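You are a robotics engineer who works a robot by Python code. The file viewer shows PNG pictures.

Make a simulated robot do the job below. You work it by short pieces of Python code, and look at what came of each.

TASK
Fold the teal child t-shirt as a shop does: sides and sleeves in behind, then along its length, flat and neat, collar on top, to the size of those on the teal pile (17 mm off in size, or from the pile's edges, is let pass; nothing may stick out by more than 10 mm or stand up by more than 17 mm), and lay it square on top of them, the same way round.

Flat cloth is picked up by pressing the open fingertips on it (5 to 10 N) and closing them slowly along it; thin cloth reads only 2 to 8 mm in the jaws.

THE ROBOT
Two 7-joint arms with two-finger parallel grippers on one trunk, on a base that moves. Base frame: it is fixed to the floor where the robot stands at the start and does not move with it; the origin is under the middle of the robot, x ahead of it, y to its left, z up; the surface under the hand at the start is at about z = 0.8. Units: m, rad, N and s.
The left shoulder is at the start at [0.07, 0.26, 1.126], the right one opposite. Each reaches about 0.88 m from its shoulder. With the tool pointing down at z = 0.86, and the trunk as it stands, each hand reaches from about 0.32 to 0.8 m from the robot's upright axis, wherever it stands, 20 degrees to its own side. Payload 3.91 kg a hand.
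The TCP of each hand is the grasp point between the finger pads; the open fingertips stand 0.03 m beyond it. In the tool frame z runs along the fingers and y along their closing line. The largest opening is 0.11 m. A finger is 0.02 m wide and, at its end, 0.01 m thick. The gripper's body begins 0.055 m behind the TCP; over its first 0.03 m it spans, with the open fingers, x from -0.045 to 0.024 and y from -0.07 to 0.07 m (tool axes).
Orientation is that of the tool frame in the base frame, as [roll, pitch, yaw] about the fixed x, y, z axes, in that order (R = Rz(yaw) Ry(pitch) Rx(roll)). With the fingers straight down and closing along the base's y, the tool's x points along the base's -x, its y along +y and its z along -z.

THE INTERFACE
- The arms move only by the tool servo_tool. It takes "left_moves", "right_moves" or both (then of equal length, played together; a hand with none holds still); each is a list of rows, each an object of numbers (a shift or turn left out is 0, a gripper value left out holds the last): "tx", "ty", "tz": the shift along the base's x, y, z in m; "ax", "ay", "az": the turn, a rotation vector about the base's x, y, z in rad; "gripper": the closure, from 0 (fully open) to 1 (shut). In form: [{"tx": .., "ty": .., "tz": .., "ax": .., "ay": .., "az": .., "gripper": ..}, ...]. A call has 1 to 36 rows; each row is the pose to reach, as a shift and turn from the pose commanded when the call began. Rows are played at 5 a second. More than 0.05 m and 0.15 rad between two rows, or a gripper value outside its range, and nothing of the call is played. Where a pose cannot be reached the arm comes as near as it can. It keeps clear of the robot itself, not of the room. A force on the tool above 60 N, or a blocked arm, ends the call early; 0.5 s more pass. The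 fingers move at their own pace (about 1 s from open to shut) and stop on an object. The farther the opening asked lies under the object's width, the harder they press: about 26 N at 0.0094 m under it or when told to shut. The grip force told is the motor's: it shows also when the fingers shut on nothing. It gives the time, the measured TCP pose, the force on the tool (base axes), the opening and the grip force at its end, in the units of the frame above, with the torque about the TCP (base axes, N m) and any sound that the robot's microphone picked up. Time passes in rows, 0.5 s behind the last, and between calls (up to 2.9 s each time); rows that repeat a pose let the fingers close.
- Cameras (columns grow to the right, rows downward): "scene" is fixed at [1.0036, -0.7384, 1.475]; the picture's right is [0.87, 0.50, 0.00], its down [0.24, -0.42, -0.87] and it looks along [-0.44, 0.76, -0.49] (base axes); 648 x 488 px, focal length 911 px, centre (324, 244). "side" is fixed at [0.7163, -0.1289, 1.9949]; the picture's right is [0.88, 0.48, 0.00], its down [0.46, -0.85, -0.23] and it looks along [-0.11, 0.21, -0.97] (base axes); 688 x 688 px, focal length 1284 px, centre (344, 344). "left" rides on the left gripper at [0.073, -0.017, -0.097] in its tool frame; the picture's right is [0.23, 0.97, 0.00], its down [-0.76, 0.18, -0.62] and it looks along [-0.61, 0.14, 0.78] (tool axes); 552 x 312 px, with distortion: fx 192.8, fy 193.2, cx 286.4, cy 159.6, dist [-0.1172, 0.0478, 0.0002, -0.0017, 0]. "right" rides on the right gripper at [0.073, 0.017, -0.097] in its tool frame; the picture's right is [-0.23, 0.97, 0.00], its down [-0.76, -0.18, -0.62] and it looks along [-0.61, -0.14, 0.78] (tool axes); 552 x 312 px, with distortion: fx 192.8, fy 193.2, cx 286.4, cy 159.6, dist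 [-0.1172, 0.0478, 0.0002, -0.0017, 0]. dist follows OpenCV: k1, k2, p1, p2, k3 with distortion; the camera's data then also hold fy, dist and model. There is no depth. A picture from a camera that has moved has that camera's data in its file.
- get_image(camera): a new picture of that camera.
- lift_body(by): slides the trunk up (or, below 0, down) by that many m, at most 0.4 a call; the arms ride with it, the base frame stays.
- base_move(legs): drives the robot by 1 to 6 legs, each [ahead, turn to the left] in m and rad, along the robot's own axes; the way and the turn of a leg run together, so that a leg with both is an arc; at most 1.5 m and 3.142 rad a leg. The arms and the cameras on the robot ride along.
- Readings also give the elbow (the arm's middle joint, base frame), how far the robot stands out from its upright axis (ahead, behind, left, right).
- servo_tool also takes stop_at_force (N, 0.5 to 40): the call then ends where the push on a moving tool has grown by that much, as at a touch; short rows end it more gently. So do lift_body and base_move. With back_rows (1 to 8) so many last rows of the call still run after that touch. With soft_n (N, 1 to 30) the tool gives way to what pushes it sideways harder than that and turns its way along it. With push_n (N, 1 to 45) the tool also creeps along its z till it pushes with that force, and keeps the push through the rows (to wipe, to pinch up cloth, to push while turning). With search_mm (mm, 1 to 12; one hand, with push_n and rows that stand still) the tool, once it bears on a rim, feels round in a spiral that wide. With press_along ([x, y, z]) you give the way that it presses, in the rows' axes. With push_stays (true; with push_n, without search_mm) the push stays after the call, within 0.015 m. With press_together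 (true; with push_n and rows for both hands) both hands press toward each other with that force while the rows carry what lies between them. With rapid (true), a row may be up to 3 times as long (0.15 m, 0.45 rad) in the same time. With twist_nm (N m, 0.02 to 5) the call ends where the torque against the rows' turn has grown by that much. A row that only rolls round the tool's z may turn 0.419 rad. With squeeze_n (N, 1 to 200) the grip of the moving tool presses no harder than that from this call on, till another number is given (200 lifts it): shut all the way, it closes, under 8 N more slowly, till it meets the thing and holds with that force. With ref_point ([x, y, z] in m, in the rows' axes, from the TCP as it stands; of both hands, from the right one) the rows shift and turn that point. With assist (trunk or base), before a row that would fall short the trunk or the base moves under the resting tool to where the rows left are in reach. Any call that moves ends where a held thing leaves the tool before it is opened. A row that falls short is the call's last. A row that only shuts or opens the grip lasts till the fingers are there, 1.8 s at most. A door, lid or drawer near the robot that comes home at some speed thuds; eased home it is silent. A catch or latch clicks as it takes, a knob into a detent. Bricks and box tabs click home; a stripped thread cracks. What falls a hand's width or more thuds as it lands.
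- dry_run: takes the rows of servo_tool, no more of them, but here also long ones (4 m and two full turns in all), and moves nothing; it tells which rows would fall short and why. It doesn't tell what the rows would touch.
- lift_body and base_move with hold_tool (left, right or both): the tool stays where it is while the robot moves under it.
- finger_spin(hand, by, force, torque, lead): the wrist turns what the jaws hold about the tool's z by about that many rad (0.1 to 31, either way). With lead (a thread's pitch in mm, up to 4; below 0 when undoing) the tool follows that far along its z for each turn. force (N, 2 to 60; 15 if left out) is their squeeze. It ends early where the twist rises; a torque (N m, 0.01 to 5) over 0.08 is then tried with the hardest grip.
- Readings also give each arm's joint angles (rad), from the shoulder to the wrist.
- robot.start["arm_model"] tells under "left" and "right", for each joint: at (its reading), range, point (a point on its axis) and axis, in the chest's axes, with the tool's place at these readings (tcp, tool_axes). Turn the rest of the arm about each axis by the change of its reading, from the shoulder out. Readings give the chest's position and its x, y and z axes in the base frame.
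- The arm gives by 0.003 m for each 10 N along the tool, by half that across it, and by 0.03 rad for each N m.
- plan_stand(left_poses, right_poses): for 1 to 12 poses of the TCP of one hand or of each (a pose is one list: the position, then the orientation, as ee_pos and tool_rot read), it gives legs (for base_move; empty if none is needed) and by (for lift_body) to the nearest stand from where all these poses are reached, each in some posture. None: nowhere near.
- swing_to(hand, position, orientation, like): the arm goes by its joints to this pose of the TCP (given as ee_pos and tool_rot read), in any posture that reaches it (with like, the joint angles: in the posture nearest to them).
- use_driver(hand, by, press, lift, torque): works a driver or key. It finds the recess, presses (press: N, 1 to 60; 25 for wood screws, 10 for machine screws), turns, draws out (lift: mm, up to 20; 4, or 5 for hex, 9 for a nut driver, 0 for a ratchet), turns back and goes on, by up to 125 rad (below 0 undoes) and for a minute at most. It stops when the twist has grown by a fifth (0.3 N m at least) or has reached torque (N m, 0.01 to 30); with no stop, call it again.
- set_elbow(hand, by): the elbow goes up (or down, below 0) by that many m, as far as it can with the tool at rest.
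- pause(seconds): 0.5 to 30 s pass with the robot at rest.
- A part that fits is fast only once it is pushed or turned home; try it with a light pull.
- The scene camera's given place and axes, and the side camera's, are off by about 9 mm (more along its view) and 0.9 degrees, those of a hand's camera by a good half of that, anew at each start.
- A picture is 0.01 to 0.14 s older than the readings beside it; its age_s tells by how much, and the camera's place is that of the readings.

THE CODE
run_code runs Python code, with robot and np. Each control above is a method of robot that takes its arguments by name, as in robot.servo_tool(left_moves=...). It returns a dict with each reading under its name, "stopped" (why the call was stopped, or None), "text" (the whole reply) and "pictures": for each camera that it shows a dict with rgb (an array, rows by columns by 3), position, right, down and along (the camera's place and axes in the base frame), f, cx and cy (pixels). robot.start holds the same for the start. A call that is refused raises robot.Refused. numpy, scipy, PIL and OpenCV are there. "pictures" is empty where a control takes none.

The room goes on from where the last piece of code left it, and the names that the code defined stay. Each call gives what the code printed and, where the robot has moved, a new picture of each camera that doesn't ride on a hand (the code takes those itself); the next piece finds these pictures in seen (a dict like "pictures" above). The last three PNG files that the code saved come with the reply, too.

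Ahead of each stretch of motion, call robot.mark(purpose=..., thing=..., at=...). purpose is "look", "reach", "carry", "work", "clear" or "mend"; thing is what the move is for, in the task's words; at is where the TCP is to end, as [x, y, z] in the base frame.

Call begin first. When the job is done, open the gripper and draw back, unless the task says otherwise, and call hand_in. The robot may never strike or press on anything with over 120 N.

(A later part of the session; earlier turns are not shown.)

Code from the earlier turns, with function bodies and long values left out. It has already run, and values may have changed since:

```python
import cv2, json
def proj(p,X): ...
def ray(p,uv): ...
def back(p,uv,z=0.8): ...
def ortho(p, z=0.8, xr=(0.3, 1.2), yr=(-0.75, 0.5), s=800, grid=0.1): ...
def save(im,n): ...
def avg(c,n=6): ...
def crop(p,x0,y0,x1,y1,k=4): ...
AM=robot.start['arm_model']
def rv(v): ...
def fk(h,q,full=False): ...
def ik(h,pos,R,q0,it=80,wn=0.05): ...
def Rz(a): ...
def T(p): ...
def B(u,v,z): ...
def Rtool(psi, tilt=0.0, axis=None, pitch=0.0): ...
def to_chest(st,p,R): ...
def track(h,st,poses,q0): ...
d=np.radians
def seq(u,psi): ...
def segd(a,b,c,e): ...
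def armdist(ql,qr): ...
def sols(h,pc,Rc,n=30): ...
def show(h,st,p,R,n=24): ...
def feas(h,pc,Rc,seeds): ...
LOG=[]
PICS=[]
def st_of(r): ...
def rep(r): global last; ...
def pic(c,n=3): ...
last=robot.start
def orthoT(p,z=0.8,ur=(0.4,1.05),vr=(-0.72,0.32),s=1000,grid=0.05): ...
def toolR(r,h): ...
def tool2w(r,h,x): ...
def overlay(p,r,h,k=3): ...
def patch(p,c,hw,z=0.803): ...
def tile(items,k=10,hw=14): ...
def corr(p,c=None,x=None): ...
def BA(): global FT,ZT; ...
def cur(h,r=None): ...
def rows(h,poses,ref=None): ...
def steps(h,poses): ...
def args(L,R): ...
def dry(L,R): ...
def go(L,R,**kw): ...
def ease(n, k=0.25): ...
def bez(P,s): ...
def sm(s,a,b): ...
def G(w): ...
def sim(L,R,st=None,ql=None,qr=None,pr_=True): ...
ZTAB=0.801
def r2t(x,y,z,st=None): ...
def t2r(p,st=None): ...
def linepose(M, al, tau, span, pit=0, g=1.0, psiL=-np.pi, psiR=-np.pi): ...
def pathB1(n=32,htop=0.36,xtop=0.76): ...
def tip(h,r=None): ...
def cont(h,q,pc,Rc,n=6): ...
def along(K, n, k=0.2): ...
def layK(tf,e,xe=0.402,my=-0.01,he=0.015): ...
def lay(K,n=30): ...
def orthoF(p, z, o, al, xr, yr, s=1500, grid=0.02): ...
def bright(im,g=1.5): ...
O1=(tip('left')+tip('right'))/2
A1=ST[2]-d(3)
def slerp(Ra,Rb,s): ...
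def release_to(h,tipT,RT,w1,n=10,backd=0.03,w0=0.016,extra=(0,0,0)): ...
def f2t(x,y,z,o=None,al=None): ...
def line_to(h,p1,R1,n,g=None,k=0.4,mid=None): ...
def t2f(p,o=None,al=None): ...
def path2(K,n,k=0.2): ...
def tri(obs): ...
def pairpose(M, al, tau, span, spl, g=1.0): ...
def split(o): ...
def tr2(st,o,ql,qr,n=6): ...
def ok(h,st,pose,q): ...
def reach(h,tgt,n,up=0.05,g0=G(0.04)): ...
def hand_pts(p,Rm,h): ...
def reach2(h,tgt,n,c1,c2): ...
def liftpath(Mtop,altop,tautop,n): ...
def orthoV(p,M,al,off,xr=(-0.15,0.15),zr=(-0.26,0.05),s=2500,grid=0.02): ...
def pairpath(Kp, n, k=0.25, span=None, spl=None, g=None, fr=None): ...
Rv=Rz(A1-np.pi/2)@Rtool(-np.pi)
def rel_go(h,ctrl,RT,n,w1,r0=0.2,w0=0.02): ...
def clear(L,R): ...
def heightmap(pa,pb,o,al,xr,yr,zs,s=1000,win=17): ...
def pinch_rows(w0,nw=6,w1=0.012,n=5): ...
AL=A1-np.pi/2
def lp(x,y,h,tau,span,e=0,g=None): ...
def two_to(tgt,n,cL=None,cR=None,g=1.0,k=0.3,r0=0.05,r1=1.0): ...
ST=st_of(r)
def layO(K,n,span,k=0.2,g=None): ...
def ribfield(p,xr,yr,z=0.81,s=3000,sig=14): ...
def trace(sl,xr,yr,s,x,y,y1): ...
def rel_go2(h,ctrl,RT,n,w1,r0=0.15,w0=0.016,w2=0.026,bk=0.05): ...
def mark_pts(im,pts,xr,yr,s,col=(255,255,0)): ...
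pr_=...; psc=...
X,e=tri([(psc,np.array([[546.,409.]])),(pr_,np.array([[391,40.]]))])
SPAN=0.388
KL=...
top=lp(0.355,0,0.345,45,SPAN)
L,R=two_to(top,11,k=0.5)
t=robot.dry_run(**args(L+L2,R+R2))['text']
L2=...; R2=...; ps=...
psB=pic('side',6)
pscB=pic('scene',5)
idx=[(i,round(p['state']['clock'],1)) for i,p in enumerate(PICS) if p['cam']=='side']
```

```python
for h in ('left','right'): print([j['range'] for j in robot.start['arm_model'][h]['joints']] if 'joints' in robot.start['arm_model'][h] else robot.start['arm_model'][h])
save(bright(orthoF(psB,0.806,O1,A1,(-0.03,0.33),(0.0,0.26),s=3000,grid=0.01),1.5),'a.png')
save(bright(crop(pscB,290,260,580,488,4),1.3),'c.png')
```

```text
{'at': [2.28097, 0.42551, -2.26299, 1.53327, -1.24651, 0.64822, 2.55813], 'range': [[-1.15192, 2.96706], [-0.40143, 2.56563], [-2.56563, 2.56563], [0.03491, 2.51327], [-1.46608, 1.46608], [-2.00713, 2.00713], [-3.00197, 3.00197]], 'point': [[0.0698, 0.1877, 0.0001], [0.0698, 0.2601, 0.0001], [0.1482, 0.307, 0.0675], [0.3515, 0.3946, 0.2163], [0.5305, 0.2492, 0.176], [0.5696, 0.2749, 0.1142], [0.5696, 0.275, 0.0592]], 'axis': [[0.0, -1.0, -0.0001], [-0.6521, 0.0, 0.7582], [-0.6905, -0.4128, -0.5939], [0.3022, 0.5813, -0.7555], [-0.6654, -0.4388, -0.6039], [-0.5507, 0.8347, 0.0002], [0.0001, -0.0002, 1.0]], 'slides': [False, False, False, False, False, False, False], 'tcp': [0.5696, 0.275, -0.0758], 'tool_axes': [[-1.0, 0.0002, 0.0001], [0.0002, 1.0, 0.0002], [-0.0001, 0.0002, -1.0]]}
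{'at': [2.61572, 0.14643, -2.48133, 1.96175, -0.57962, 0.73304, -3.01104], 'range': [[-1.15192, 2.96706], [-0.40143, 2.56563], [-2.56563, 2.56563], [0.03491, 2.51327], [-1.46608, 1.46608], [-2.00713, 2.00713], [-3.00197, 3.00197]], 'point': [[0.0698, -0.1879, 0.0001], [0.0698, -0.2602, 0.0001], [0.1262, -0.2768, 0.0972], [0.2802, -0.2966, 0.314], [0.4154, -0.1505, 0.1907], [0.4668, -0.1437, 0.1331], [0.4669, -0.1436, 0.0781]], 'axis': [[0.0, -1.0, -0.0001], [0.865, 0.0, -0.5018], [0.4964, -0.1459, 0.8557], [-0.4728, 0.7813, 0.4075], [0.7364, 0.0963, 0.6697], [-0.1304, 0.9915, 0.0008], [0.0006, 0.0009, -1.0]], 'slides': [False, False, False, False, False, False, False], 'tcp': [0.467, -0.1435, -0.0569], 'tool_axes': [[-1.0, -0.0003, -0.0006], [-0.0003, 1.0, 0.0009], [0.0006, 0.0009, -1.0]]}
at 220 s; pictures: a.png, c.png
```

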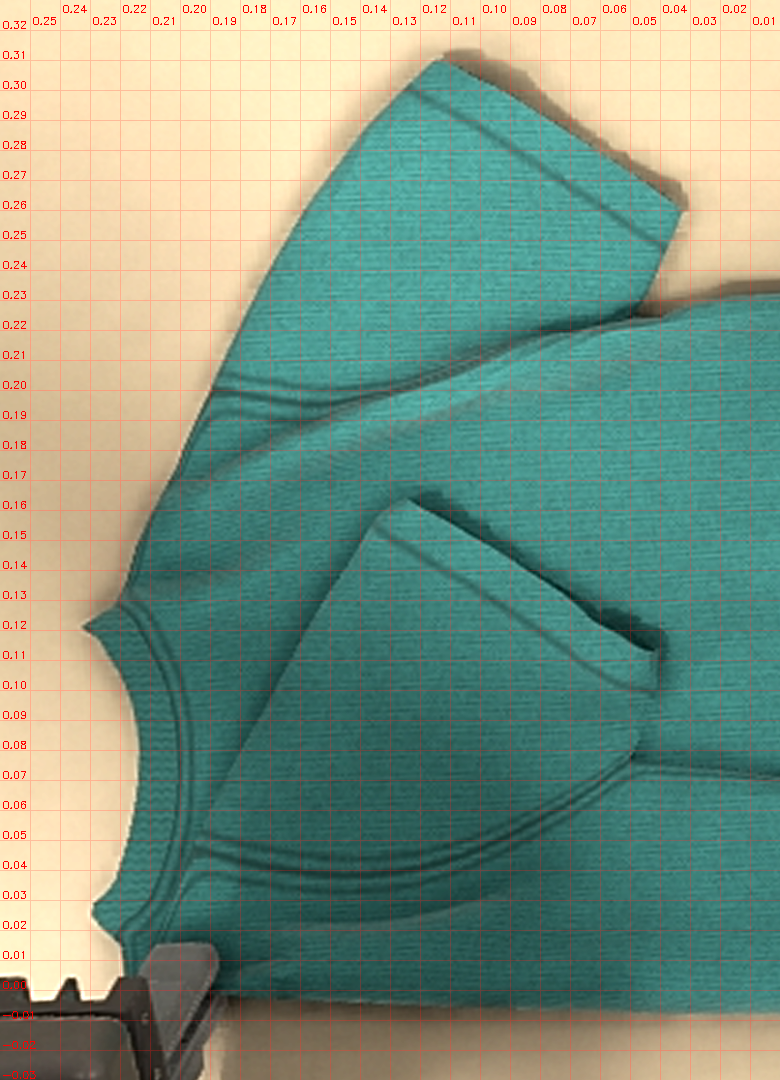

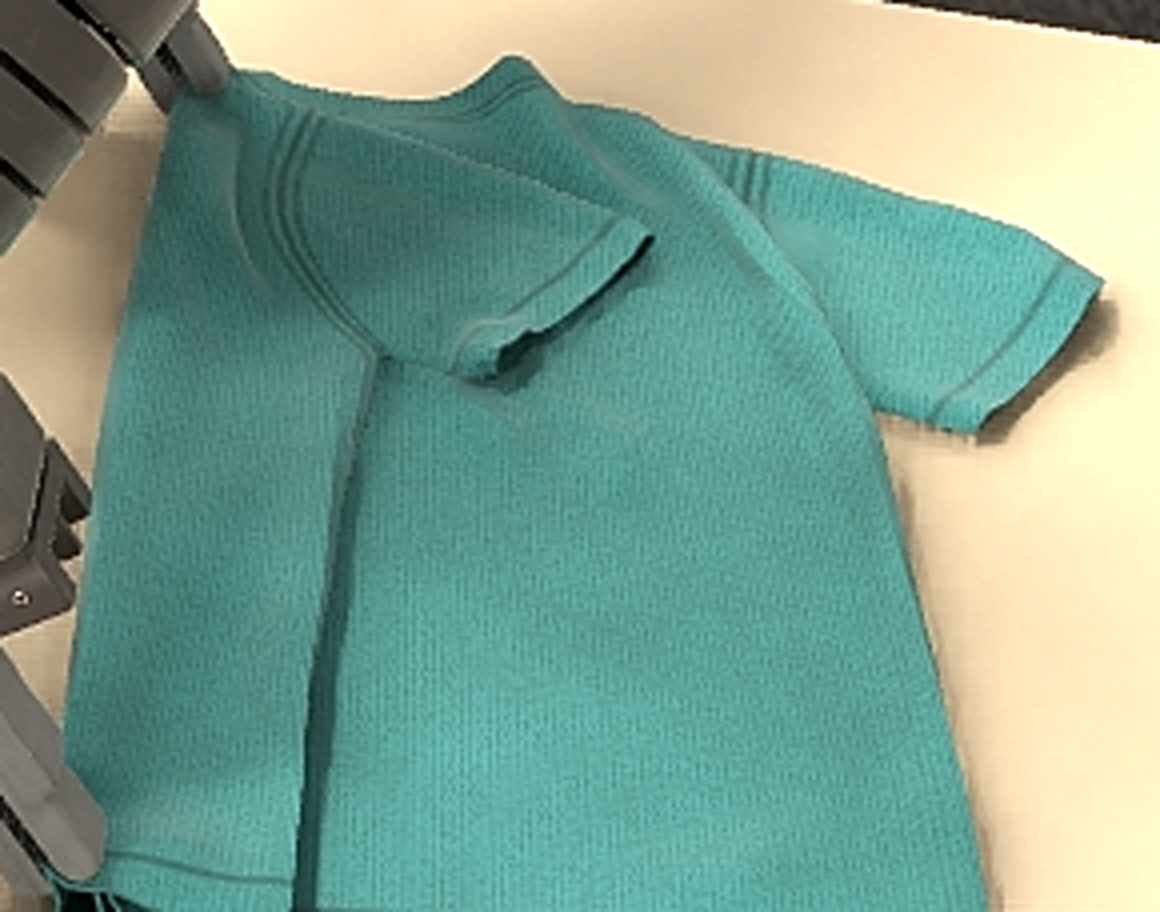

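```python
def hp(x,y,h,tau=0,yaw=0,g=None):
    Rm=Rz(AL+d(yaw))@Rtool(-np.pi,d(tau)); return (f2t(x,y,ZTAB+h)-Rm[:,2]*0.03,Rm,g)
print(np.round(hp(0,0,0)[1]-Rv,3).max())
def trk(h,st,poses,q0):
    q=np.array(q0); out=[]
    for i,(p,Rm,g) in enumerate(poses):
        pc,Rc=to_chest(st,p,Rm); q,e,a=cont(h,q,pc,Rc,n=6 if i==0 else 2); out.append((q.copy(),e,a))
    return out
def marg(h,q):
    rg=np.array(AM[h]['range']); return np.minimum(q-rg[:,0],rg[:,1]-q)
for db in (0,0.03,0.06):
  for tr_ in (1.2,1.25,1.3):
    st=(ST[0]+db*np.cos(ST[2]),ST[1]+db*np.sin(ST[2]),ST[2],tr_)
    for te in (20,30):
        Lp=[hp(0.32,0.112,0.002)]+[hp(0.175+0.145*np.cos(t),0.112,0.015+0.12*np.sin(t),te*min(1,t/2)) for t in np.linspace(0.3,np.pi,8)]
        Rp=[hp(0.235,-0.19,0.002)]+[hp(0.17+0.06*np.cos(t),-0.19,0.015+0.045*np.sin(t),te*min(1,t/2)) for t in np.linspace(0.3,np.pi,8)]
        a=trk('left',st,Lp,last['left_joint angles']); b=trk('right',st,Rp,last['right_joint angles'])
        print(db,tr_,te,'err',round(max(x[1]+0.3*x[2] for x in a),4),round(max(x[1]+0.3*x[2] for x in b),4),'q0',a[0][0].round(2),'qe',a[-1][0].round(2),b[-1][0].round(2))
```

```text
0.0
0 1.2 20 err 0.2553 0.0 q0 [ 1.49 -0.22 -2.56  0.3  -0.42  1.15 -1.75] qe [ 1.66  0.14 -2.16  2.22 -1.2  -0.57 -1.09] [ 1.59  0.44 -2.01  2.01 -1.16 -0.51  1.54]
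0 1.2 30 err 0.2553 0.0 q0 [ 1.49 -0.22 -2.56  0.3  -0.42  1.15 -1.75] qe [ 1.68 -0.05 -2.32  2.29 -1.29 -0.78 -0.75] [ 1.56  0.41 -2.06  2.11 -1.19 -0.77  1.67]
0 1.25 20 err 0.3177 0.0 q0 [ 1.4  -0.17 -2.56  0.25 -0.08  1.15 -1.45] qe [ 1.51  0.16 -2.16  2.11 -1.2  -0.67 -1.21] [ 1.43  0.45 -1.95  1.91 -1.13 -0.61  1.41]
0 1.25 30 err 0.3177 0.0 q0 [ 1.4  -0.17 -2.56  0.25 -0.08  1.15 -1.45] qe [ 1.52  0.   -2.32  2.16 -1.3  -0.88 -0.88] [ 1.38  0.46 -1.97  1.99 -1.14 -0.88  1.48]
0 1.3 20 err 0.3423 0.0 q0 [ 1.28 -0.22 -2.56  0.09 -0.07  1.17 -1.46] qe [ 1.35  0.21 -2.12  1.98 -1.17 -0.77 -1.38] [ 1.26  0.47 -1.87  1.79 -1.08 -0.7   1.24]
0 1.3 30 err 0.3423 0.0 q0 [ 1.28 -0.22 -2.56  0.09 -0.07  1.17 -1.46] qe [ 1.35  0.09 -2.25  2.02 -1.26 -0.98 -1.11] [ 1.17  0.51 -1.83  1.87 -1.02 -0.97  1.19]
0.03 1.2 20 err 0.0316 0.0 q0 [ 1.49 -0.21 -2.56  0.4  -0.91  0.85 -2.18] qe [ 1.68  0.05 -2.21  2.31 -1.22 -0.61 -0.92] [ 1.61  0.42 -2.05  2.12 -1.18 -0.56  1.67]
0.03 1.2 30 err 0.0316 0.0 q0 [ 1.49 -0.21 -2.56  0.4  -0.91  0.85 -2.18] qe [ 1.69 -0.2  -2.41  2.38 -1.34 -0.81 -0.49] [ 1.6   0.35 -2.15  2.21 -1.23 -0.81  1.86]
0.03 1.25 20 err 0.1416 0.0 q0 [ 1.4  -0.23 -2.56  0.35 -0.68  0.93 -1.98] qe [ 1.52  0.09 -2.22  2.19 -1.23 -0.72 -1.03] [ 1.44  0.44 -2.    2.02 -1.16 -0.66  1.54]
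0.03 1.25 30 err 0.1416 0.0 q0 [ 1.4  -0.23 -2.56  0.35 -0.68  0.93 -1.98] qe [ 1.53 -0.15 -2.43  2.24 -1.36 -0.9  -0.6 ] [ 1.41  0.41 -2.07  2.09 -1.2  -0.92  1.67]
0.03 1.3 20 err 0.2819 0.0 q0 [ 1.3  -0.22 -2.56  0.23 -0.27  1.06 -1.63] qe [ 1.36  0.15 -2.19  2.06 -1.21 -0.81 -1.21] [ 1.27  0.47 -1.92  1.89 -1.11 -0.75  1.35]
0.03 1.3 30 err 0.2819 0.0 q0 [ 1.3  -0.22 -2.56  0.23 -0.27  1.06 -1.63] qe [ 1.37 -0.04 -2.38  2.09 -1.34 -0.99 -0.81] [ 1.19  0.49 -1.91  1.96 -1.08 -1.02  1.35]
0.06 1.2 20 err 0.0 0.0 q0 [ 1.49 -0.07 -2.04  0.58 -1.24  0.34 -2.42] qe [ 1.69 -0.06 -2.27  2.4  -1.25 -0.66 -0.72] [ 1.62  0.38 -2.11  2.22 -1.2  -0.61  1.81]
0.06 1.2 30 err 0.0195 0.0 q0 [ 1.49 -0.07 -2.04  0.58 -1.24  0.34 -2.42] qe [ 1.68 -0.38 -2.49  2.46 -1.41 -0.82 -0.19] [ 1.64  0.24 -2.26  2.3  -1.27 -0.86  2.09]
0.06 1.25 20 err 0.0 0.0 q0 [ 1.39 -0.16 -2.23  0.38 -1.13  0.49 -2.43] qe [ 1.53 -0.01 -2.29  2.28 -1.27 -0.75 -0.83] [ 1.46  0.41 -2.07  2.12 -1.19 -0.71  1.68]
0.06 1.25 30 err 0.0 0.0 q0 [ 1.39 -0.16 -2.23  0.38 -1.13  0.49 -2.43] qe [ 1.51 -0.31 -2.53  2.32 -1.44 -0.9  -0.29] [ 1.45  0.32 -2.19  2.18 -1.25 -0.96  1.91]
0.06 1.3 20 err 0.0276 0.0 q0 [ 1.3  -0.21 -2.56  0.34 -0.82  0.73 -2.15] qe [ 1.37  0.06 -2.27  2.13 -1.26 -0.85 -1.01] [ 1.28  0.45 -1.98  1.99 -1.14 -0.8   1.48]
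0.06 1.3 30 err 0.0276 0.0 q0 [ 1.3  -0.21 -2.56  0.34 -0.82  0.73 -2.15] qe [ 1.36 -0.21 -2.52  2.16 -1.43 -0.99 -0.49] [ 1.22  0.44 -2.02  2.04 -1.16 -1.07  1.56]
at 220 s; pictures: none, as the robot has not moved
```

```python
def rp(x,y,h,tau=0,spl=0,yaw=0):
    # pair-type pose in robot frame (closing along y, camera far)
    st=(0,0,0,0); Rm=Rz(d(yaw))@Rtool(-np.pi,-d(tau),pitch=d(spl)); return (np.array([x,y,ZTAB+h])-Rm[:,2]*0.03,Rm,None)
q0={'left':[1.3,0.4,-1.9,1.6,-1.1,-0.3,-0.5],'right':[1.3,0.4,-1.9,1.6,-1.1,-0.3,-0.3]}
for tr_ in (1.15,1.25,1.35):
  for xn in (0.3,0.35,0.4,0.45):
    out=[]
    for h,x,sg,spl in (('right',xn,1,-7),('left',xn+0.145,-1,5)):
        ys=np.arange(-0.2,0.32,0.02)*sg
        a=trk(h,(0,0,0,tr_),[rp(x,y,0.003,0,spl) for y in ys],q0[h])
        ok=[y for y,z in zip(ys,a) if z[1]+0.3*z[2]<0.001]
        out.append((h,round(ok[0],2),round(ok[-1],2),a[len(ok)-1][0].round(1)) if ok else None)
    print(tr_,xn,out)
```

```text
1.15 0.3 [('right', np.float64(-0.08), np.float64(0.06), array([ 1.8, -0.2, -2.1,  2.4, -1.2, -0.3,  0.9])), ('left', np.float64(0.2), np.float64(-0.12), array([ 1.7, -0.4, -2. ,  1.3, -1.2,  0.3,  0.1]))]
1.15 0.35 [('right', np.float64(-0.18), np.float64(0.1), array([ 1.7, -0.3, -1.9,  1.9, -1.2, -0.1,  0.6])), ('left', np.float64(0.2), np.float64(-0.1), array([ 1.7, -0.3, -2. ,  1.1, -1.2,  0.4, -0.1]))]
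1.15 0.4 [('right', np.float64(-0.2), np.float64(0.12), array([ 1.7, -0.4, -1.9,  1.6, -1.2,  0. ,  0.4])), ('left', np.float64(0.2), np.float64(-0.08), array([ 1.7, -0.4, -2.1,  0.8, -1.2,  0.5, -0.3]))]
1.15 0.45 [('right', np.float64(-0.2), np.float64(0.12), array([ 1.7, -0.4, -1.9,  1.4, -1.2,  0.1,  0.2])), ('left', np.float64(0.2), np.float64(-0.02), array([ 1.6, -0.3, -2.2,  0.7, -1.2,  0.6, -0.5]))]
1.25 0.3 [('right', np.float64(-0.2), np.float64(0.06), array([ 1.4, -0.4, -2. ,  1.9, -1.3, -0.4,  0.7])), ('left', np.float64(0.2), np.float64(-0.12), array([ 1.4, -0.4, -2. ,  1. , -1.2,  0.1, -0.1]))]
1.25 0.35 [('right', np.float64(-0.2), np.float64(0.1), array([ 1.4, -0.4, -2. ,  1.6, -1.3, -0.3,  0.4])), ('left', np.float64(0.2), np.float64(-0.08), array([ 1.4, -0.3, -2. ,  0.9, -1.2,  0.2, -0.3]))]
1.25 0.4 [('right', np.float64(-0.2), np.float64(0.12), array([ 1.4, -0.4, -2. ,  1.4, -1.3, -0.2,  0.2])), ('left', np.float64(0.2), np.float64(-0.06), array([ 1.4, -0.4, -2.1,  0.6, -1.2,  0.3, -0.5]))]
1.25 0.45 [('right', np.float64(-0.2), np.float64(0.12), array([ 1.4, -0.4, -1.9,  1.2, -1.2, -0.2,  0. ])), ('left', np.float64(0.2), np.float64(0.0), array([ 1.4, -0.4, -2.3,  0.5, -1.1,  0.6, -0.6]))]
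1.35 0.3 [('right', np.float64(-0.2), np.float64(0.12), array([ 1. , -0.4, -2. ,  1.3, -1.3, -0.6,  0.2])), ('left', np.float64(0.2), np.float64(-0.1), array([ 1.1, -0.4, -1.9,  0.7, -1.2, -0.1, -0.4]))]
1.35 0.35 [('right', np.float64(-0.2), np.float64(0.12), array([ 1. , -0.4, -1.9,  1.2, -1.3, -0.5,  0. ])), ('left', np.float64(0.2), np.float64(-0.06), array([ 1.1, -0.4, -1.9,  0.5, -1.2,  0. , -0.6]))]
1.35 0.4 [('right', np.float64(-0.2), np.float64(0.12), array([ 1.1, -0.3, -1.8,  1.1, -1.2, -0.5, -0.2])), ('left', np.float64(0.2), np.float64(0.0), array([ 1.2, -0.3, -2.1,  0.4, -1.1,  0.2, -0.7]))]
1.35 0.45 [('right', np.float64(-0.2), np.float64(0.12), array([ 1.1, -0.4, -1.8,  0.8, -1.2, -0.5, -0.4])), ('left', np.float64(0.2), np.float64(0.08), array([ 1.2, -0.3, -2.5,  0.4, -0.9,  0.6, -0.6]))]
at 220 s; pictures: none, as the robot has not moved
```

```python
gl=hp(0.298-0.062,0.110,0.19,0,8); gr=hp(0.234-0.062,-0.188,0.19,0,2)
tl_=gl[0]+gl[1][:,2]*0.03; tr_=gr[0]+gr[1][:,2]*0.03
L=rel_go2('left',[tip('left')+[0,0,0.12],tl_],gl[1],15,0.04,bk=0.07); R=rel_go2('right',[tip('right')+[0,0,0.12],tr_],gr[1],15,0.04,bk=0.07)
print(steps('left',L),steps('right',R),robot.dry_run(**args(L,R))['text']); _=sim(L,R)
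print([np.round(t2f(p+Rm[:,2]*0.03),3) for p,Rm,g in L][:8])
print({k:v for k,v in last.items() if 'stand' in k or 'elbow' in k})
```

```text
(np.float64(0.045503671129654984), 0.04685372602703635) (np.float64(0.03343076315997726), 0.045464129269163836) every row is in reach
Lerr 0.0 Rerr 0.0 armdist 0.305 q end [ 1.62  0.05 -2.06  0.97 -1.19  0.31 -2.03] [ 1.66  0.32 -2.    1.47 -1.18  0.13  1.12]
[array([0.008, 0.194, 0.815]), array([0.008, 0.194, 0.816]), array([0.006, 0.194, 0.82 ]), array([0.002, 0.194, 0.826]), array([-0.001,  0.194,  0.837]), array([-0.004,  0.194,  0.851]), array([-0.002,  0.192,  0.866]), array([0.004, 0.19 , 0.882])]
{'left_elbow': [0.367, 0.407, 1.196], 'right_elbow': [0.707, -0.319, 1.187], 'stands out': [0.47, 0.28, 0.5, 0.46]}
at 220 s; pictures: scene, side
```

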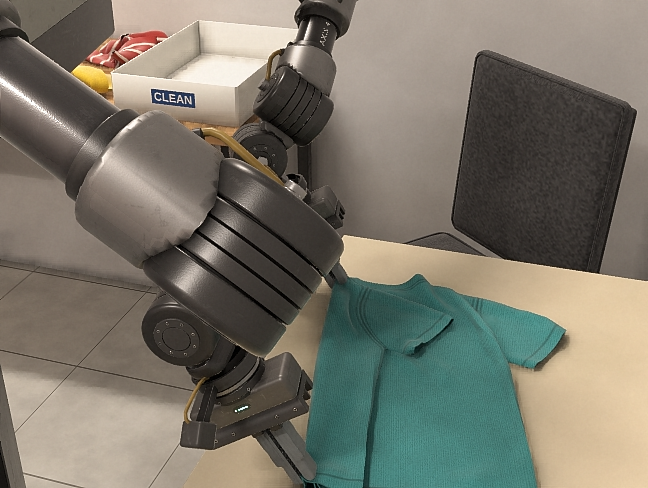

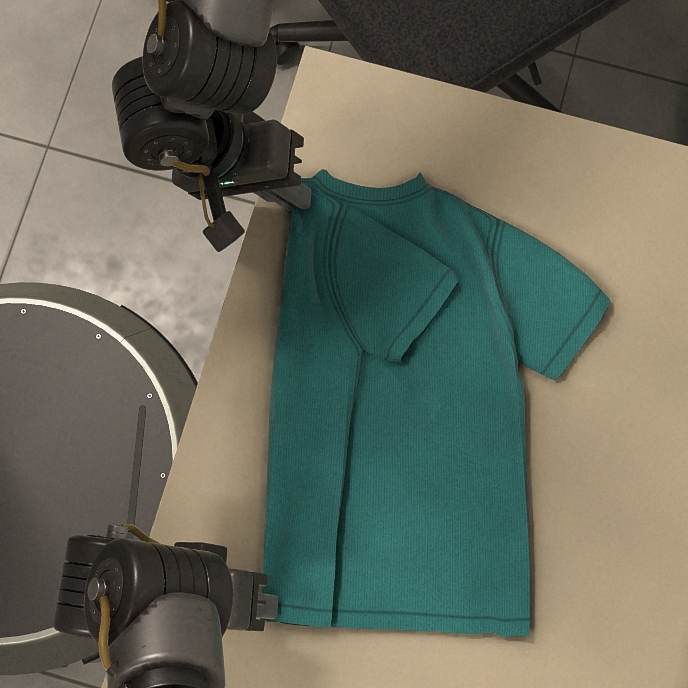

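```python
robot.mark(purpose='clear',thing='teal t-shirt: first side fold',at=B(*R[-1][0]).tolist())
go(L,R)
psC=pic('side',4)
robot.mark(purpose='reach',thing='teal t-shirt: far sleeve tip and hem corner',at=B(*f2t(0.234,-0.188,0.871)).tolist())
r=robot.base_move(legs=[[0.062,0.0]]); rep(r)
r=robot.lift_body(by=-0.15); rep(r); ST=st_of(r)
ps=pic('side',4); pl_=pic('left'); pr_=pic('right')
save(np.vstack([bright(orthoF(p,0.806,O1,A1,(-0.05,0.34),(-0.26,0.28),s=1500),1.4) for p in (psC,ps)]),'a.png')
a=mark_pts(bright(orthoF(pl_,0.806,O1,A1,(0.15,0.35),(0.03,0.2),s=3000,grid=0.01),1.4),[t2f(tip('left'))[:2]],(0.15,0.35),(0.03,0.2),3000)
b=mark_pts(bright(orthoF(pr_,0.806,O1,A1,(0.1,0.3),(-0.25,-0.11),s=3000,grid=0.01),1.4),[t2f(tip('right'))[:2]],(0.1,0.3),(-0.25,-0.11),3000)
save(np.hstack([a,b]),'b.png')
save(np.vstack([cv2.resize(pl_['rgb'],None,fx=1.6,fy=1.6),cv2.resize(pr_['rgb'],None,fx=1.6,fy=1.6)]),'c.png')
print(t2f(tip('left')),t2f(tip('right')))
```

```text
t=224.8 stopped=None stand [ 0.159 -0.168  0.209  1.351]
  left T [0.757 0.081 1.021] rot [3.14, -0.004, -1.016] F [0.1, 0.0, 0.4] w 0.0392 g 0.0 q [ 1.62  0.07 -2.02  1.   -1.21  0.28 -2.04]
  right T [ 0.757 -0.224  1.02 ] rot [-3.136, 0.005, -1.114] F [0.4, -0.1, -0.4] w 0.0395 g 0.0 q [ 1.64  0.34 -1.95  1.48 -1.22  0.09  1.11]
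t=226.4 stopped=None stand [ 0.222 -0.154  0.208  1.351]
  left T [0.824 0.095 1.017] rot [3.135, -0.002, -1.016] F [0.7, -0.1, 0.4] w 0.0392 g 0.0 q [ 1.62  0.07 -2.02  0.99 -1.21  0.28 -2.05]
  right T [ 0.824 -0.211  1.016] rot [3.138, 0.005, -1.115] F [1.0, 0.3, -0.7] w 0.0395 g 0.0 q [ 1.64  0.34 -1.95  1.47 -1.22  0.1   1.1 ]
t=228.9 stopped=None stand [ 0.222 -0.154  0.208  1.202]
  left T [0.819 0.094 0.872] rot [3.142, -0.003, -1.016] F [-0.1, -0.2, 0.4] w 0.0392 g 0.1 q [ 1.62  0.07 -2.02  0.99 -1.22  0.28 -2.05]
  right T [ 0.818 -0.212  0.87 ] rot [-3.138, 0.004, -1.114] F [0.4, -0.4, -0.3] w 0.0395 g 0.0 q [ 1.63  0.34 -1.95  1.47 -1.22  0.09  1.11]
[0.299 0.11  0.842] [ 0.236 -0.189  0.84 ]
at 229 s; pictures: scene, side, a.png, b.png, c.png
```

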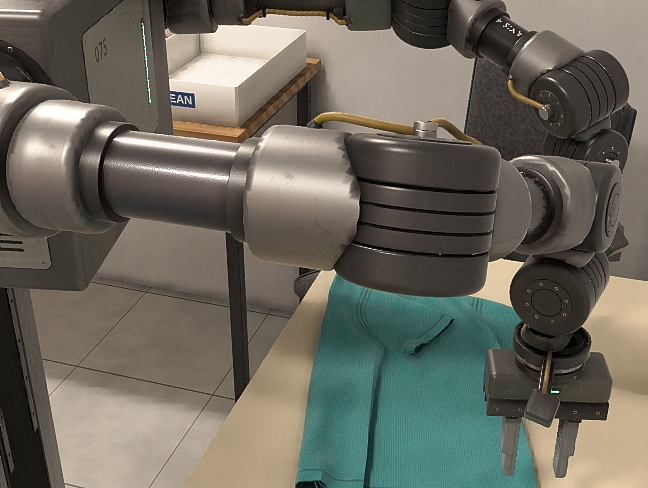

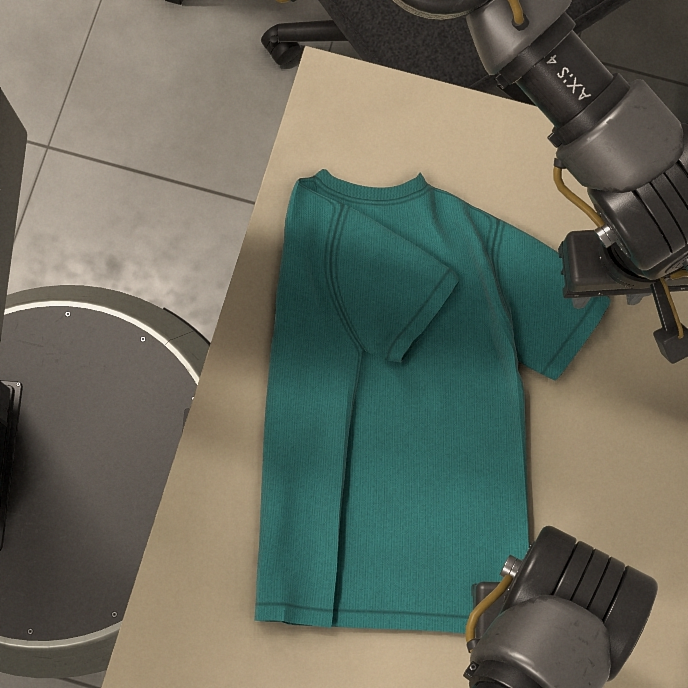

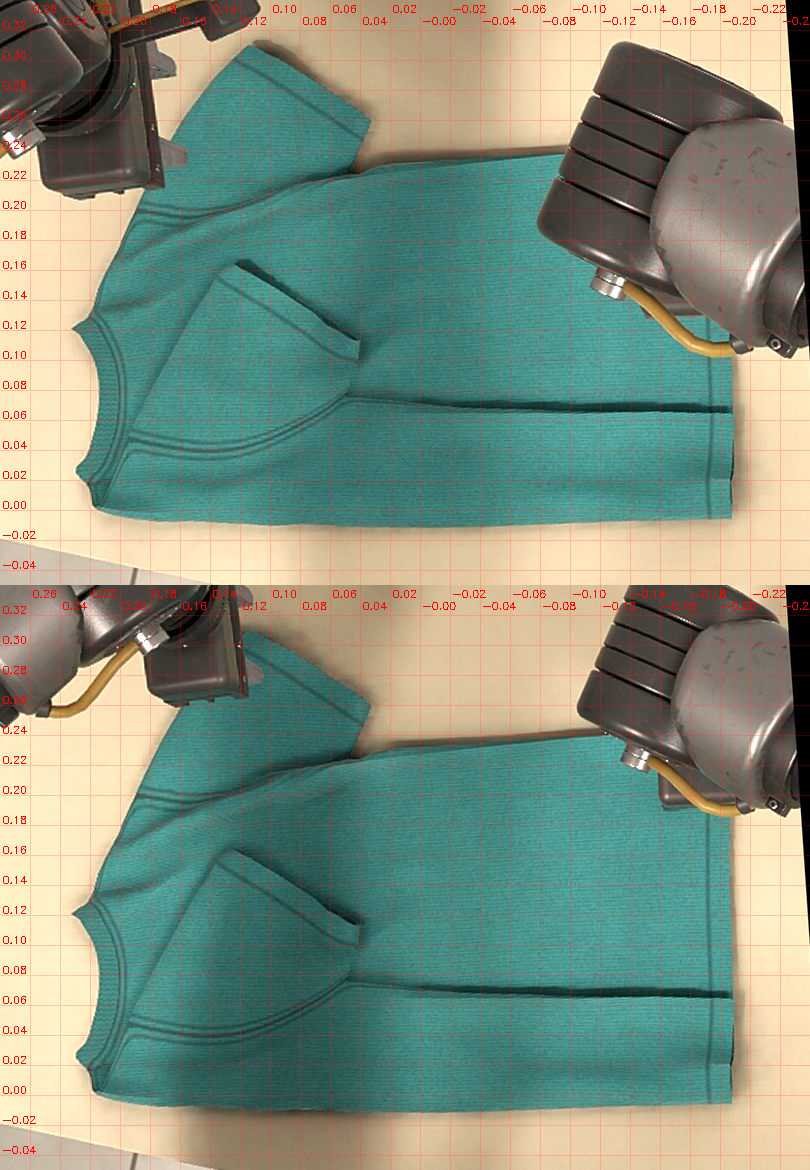

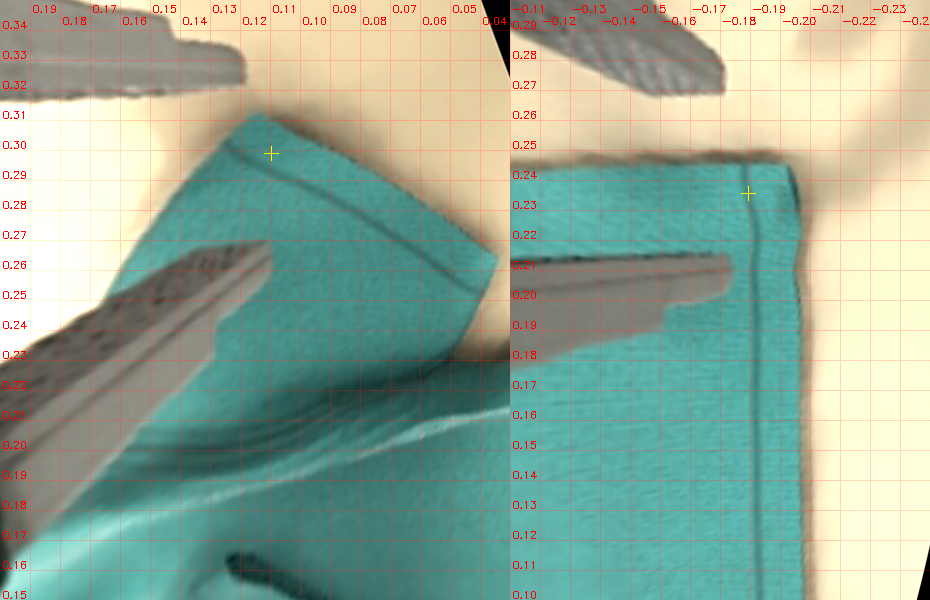

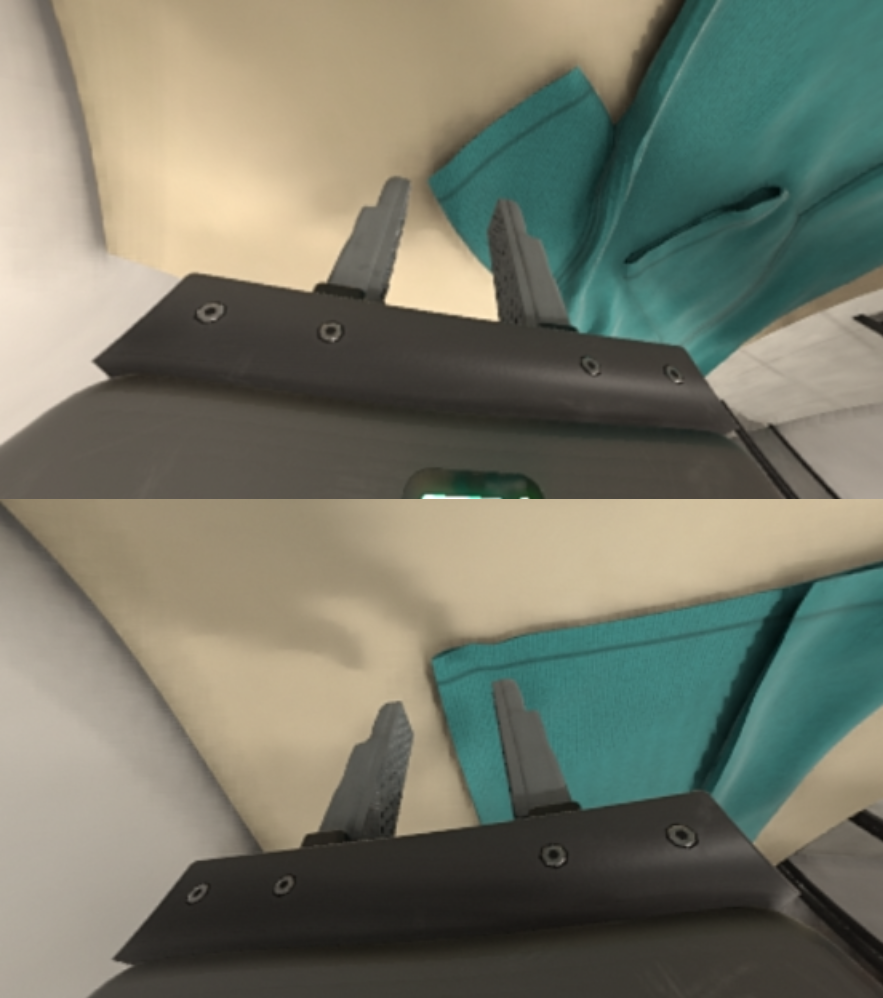

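```python
gl=hp(0.299,0.110,0.013,0,8); gr=hp(0.235,-0.191,0.013,0,2)
L=line_to('left',gl[0],gl[1],4); R=line_to('right',gr[0],gr[1],4)
robot.mark(purpose='reach',thing='teal t-shirt: pinch far sleeve tip and hem corner',at=B(*f2t(0.235,-0.191,0.833)).tolist())
go(L,R)
pr=pinch_rows(0.04,nw=6)
r=robot.servo_tool(left_moves=pr,right_moves=pr,push_n=7); rep(r)
ps=pic('side',3); pl_=pic('left'); pr_=pic('right')
save(bright(orthoF(ps,0.806,O1,A1,(-0.05,0.36),(-0.26,0.28),s=1800),1.4),'a.png')
save(np.vstack([cv2.resize(pl_['rgb'],None,fx=1.6,fy=1.6),cv2.resize(pr_['rgb'],None,fx=1.6,fy=1.6)]),'c.png')
print(t2f(tip('left')),t2f(tip('right')))
```

```text
t=231.0 stopped=None stand [ 0.222 -0.154  0.208  1.201]
  left T [0.819 0.094 0.843] rot [3.14, -0.002, -1.007] F [0.0, -0.1, 0.5] w 0.0392 g 0.0 q [ 1.57  0.05 -2.04  0.94 -1.18  0.27 -2.06]
  right T [ 0.818 -0.212  0.844] rot [-3.138, 0.004, -1.114] F [0.3, -0.2, -0.3] w 0.0395 g 0.1 q [ 1.58  0.33 -1.96  1.44 -1.18  0.06  1.08]
t=239.4 stopped=None stand [ 0.222 -0.154  0.208  1.201]
  left T [0.818 0.095 0.833] rot [3.14, 0.003, -1.007] F [-0.8, -1.0, 5.7] w 0.0031 g 25.5 q [ 1.54  0.04 -2.06  0.91 -1.17  0.27 -2.07]
  right T [ 0.817 -0.212  0.832] rot [3.138, 0.0, -1.115] F [-0.5, -1.1, 7.2] w 0.0042 g 4.0 q [ 1.56  0.32 -1.96  1.41 -1.18  0.06  1.07]
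[0.298 0.111 0.803] [ 0.234 -0.189  0.802]
at 239 s; pictures: scene, side, a.png, c.png
```

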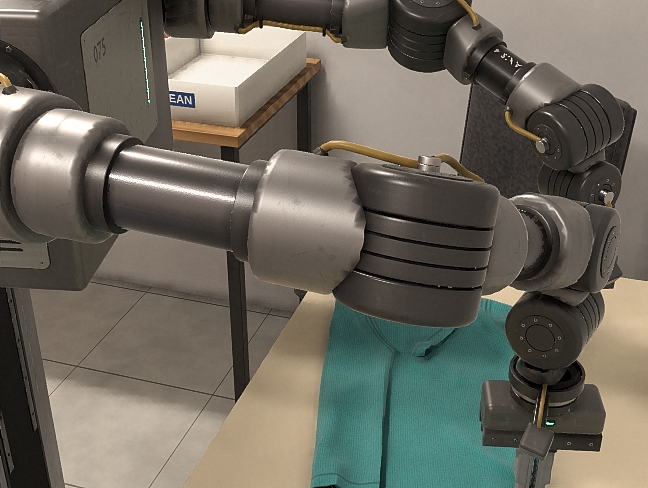

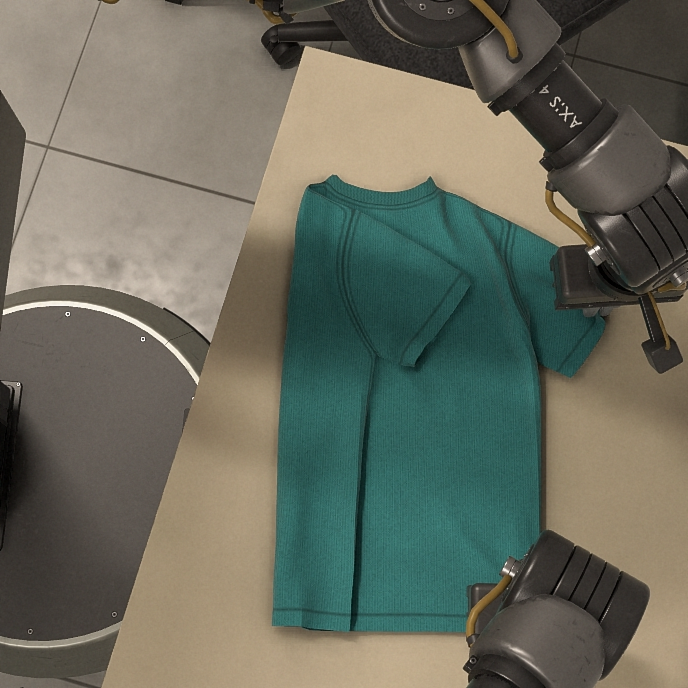

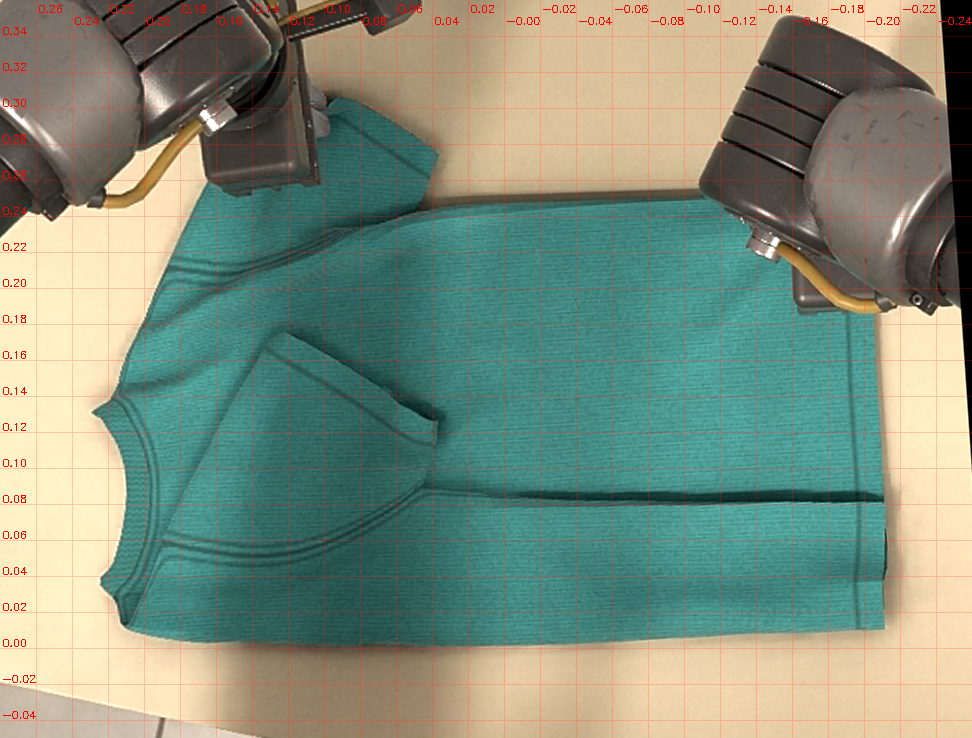

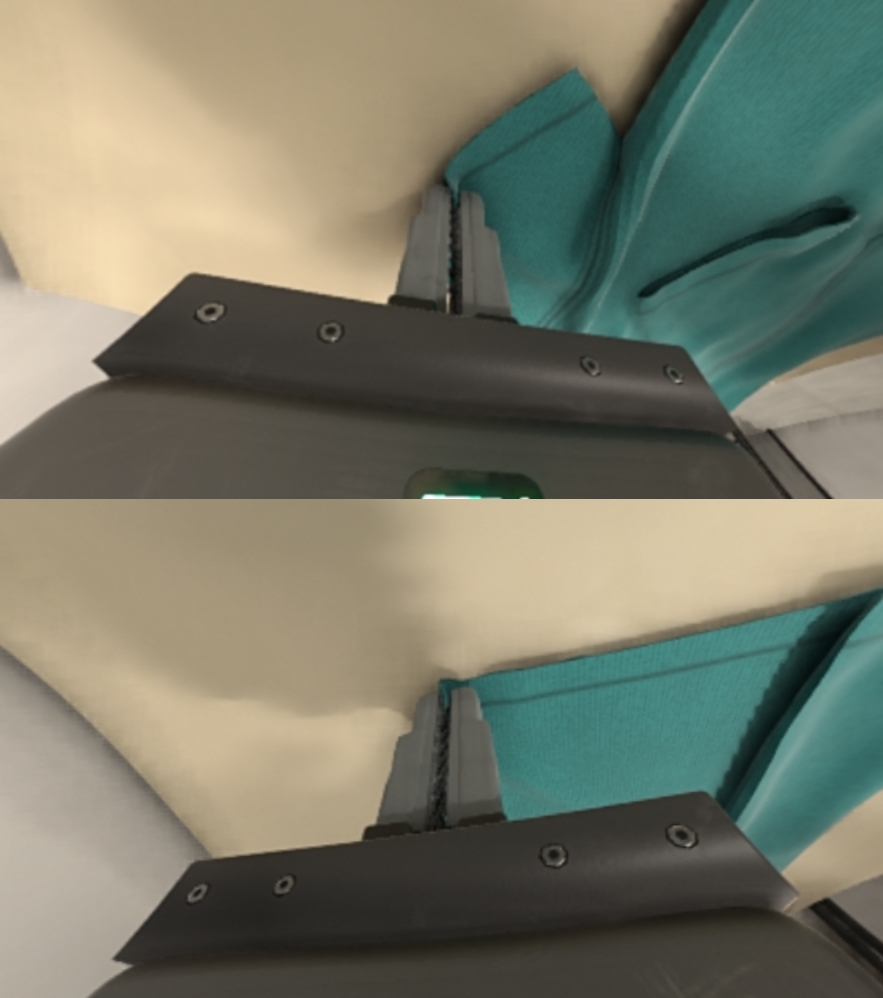

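```python
def flap(xc,S0,S1,y,yaw0,x0,he,lean,n,k=0.25,rho1=0.008):
    o=[]
    for s in ease(n,k):
        th=np.pi*s; rho=0.016+(rho1-0.016)*sm(s,0.4,1); S=S0+(S1-S0)*s; l=S-rho*th
        x=xc+rho*np.sin(th)+l*np.cos(th); h=0.002+rho*(1-np.cos(th))+l*np.sin(th)+(he-0.002-2*rho1)*sm(s,0.5,1)
        o.append(hp(x,y,h,lean*sm(s,0.15,0.95),yaw0*(1-2*s),1.0))
    return o
n=22
L=flap(0.174,0.124,0.128,0.111,8,0.298,0.024,25,n); R=flap(0.178,0.056,0.054,-0.189,2,0.234,0.018,28,n)
print([tuple(np.round(t2f(p+Rm[:,2]*0.03)[[0,2]]-[0,ZTAB],3)) for p,Rm,g in L][::3]); print([tuple(np.round(t2f(p+Rm[:,2]*0.03)[[0,2]]-[0,ZTAB],3)) for p,Rm,g in R][::3])
print(steps('left',L),steps('right',R),robot.dry_run(**args(L,R))['text']); _=sim(L,R)
```

```text
[(np.float64(0.298), np.float64(0.006)), (np.float64(0.292), np.float64(0.042)), (np.float64(0.259), np.float64(0.092)), (np.float64(0.208), np.float64(0.117)), (np.float64(0.152), np.float64(0.115)), (np.float64(0.101), np.float64(0.088)), (np.float64(0.074), np.float64(0.045)), (np.float64(0.071), np.float64(0.024))]
[(np.float64(0.234), np.float64(0.004)), (np.float64(0.231), np.float64(0.019)), (np.float64(0.218), np.float64(0.039)), (np.float64(0.2), np.float64(0.048)), (np.float64(0.181), np.float64(0.047)), (np.float64(0.162), np.float64(0.039)), (np.float64(0.15), np.float64(0.024)), (np.float64(0.149), np.float64(0.018))]
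(np.float64(0.020762277112490672), 0.049067682475589285) (np.float64(0.008425408767388396), 0.052136979296102164) every row is in reach
Lerr 0.0 Rerr 0.0 armdist 0.3 q end [ 1.68  0.05 -2.24  2.36 -1.24 -0.75 -0.99] [ 1.61  0.35 -2.13  2.17 -1.23 -0.74  1.85]
at 239 s; pictures: scene, side
```

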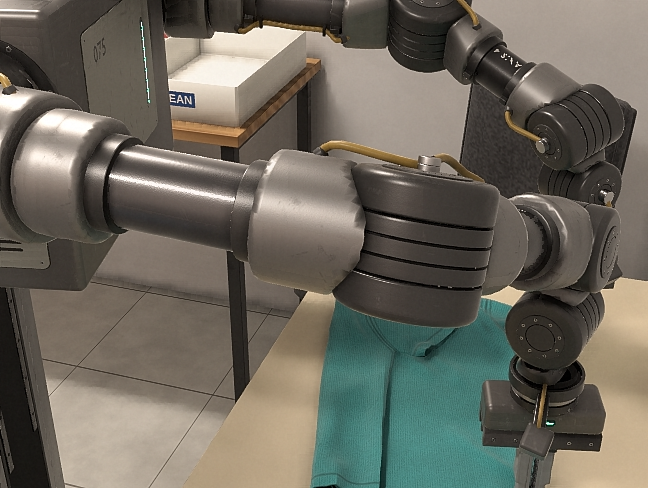

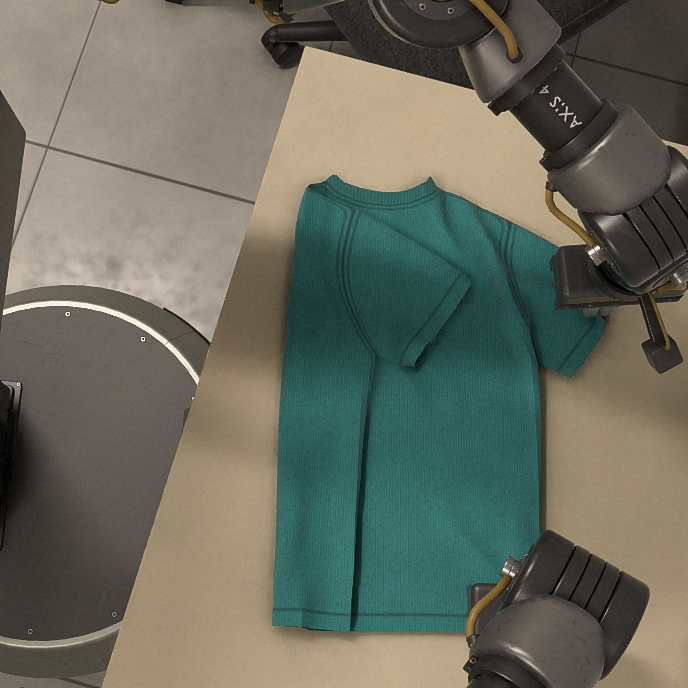

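```python
def flap(xc,S0,S1,y,yaw0,he,lean,ss,rho1=0.008):
    o=[]
    for s in ss:
        th=np.pi*s; rho=0.016+(rho1-0.016)*sm(s,0.4,1); S=S0+(S1-S0)*s; l=S-rho*th
        x=xc+rho*np.sin(th)+l*np.cos(th); h=0.002+rho*(1-np.cos(th))+l*np.sin(th)+(he-0.002-2*rho1)*sm(s,0.5,1)
        o.append(hp(x,y,h,lean*sm(s,0.15,0.9),yaw0*(1-2*s),1.0))
    return o
ss=ease(20,0.25)*0.85
L=flap(0.174,0.124,0.128,0.111,8,0.024,25,ss); R=flap(0.178,0.056,0.054,-0.189,2,0.018,28,ss)
robot.mark(purpose='work',thing='teal t-shirt: fold the second side and sleeve in',at=B(*R[-1][0]).tolist())
go(L,R)
ps=pic('side',4); psc=pic('scene',3); pl_=pic('left'); pr_=pic('right')
save(bright(orthoF(ps,0.81,O1,A1,(-0.05,0.28),(-0.25,0.26),s=2000),1.4),'a.png')
save(np.vstack([cv2.resize(pl_['rgb'],None,fx=1.6,fy=1.6),cv2.resize(pr_['rgb'],None,fx=1.6,fy=1.6)]),'c.png')
print(t2f(tip('left')),t2f(tip('right')))
```

```text
t=243.7 stopped=None stand [ 0.222 -0.154  0.208  1.201]
  left T [0.599 0.049 0.896] rot [-2.714, -0.002, -1.246] F [0.0, -0.1, 0.7] w 0.0031 g 26.0 q [ 1.8   0.09 -2.17  2.39 -1.23 -0.6  -0.99]
  right T [ 0.727 -0.231  0.857] rot [-2.658, 0.002, -1.168] F [0.5, -0.5, 0.0] w 0.0025 g 25.5 q [ 1.62  0.37 -2.08  2.18 -1.24 -0.7   1.82]
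[0.087 0.11  0.868] [ 0.156 -0.189  0.831]
at 244 s; pictures: scene, side, a.png, c.png
```

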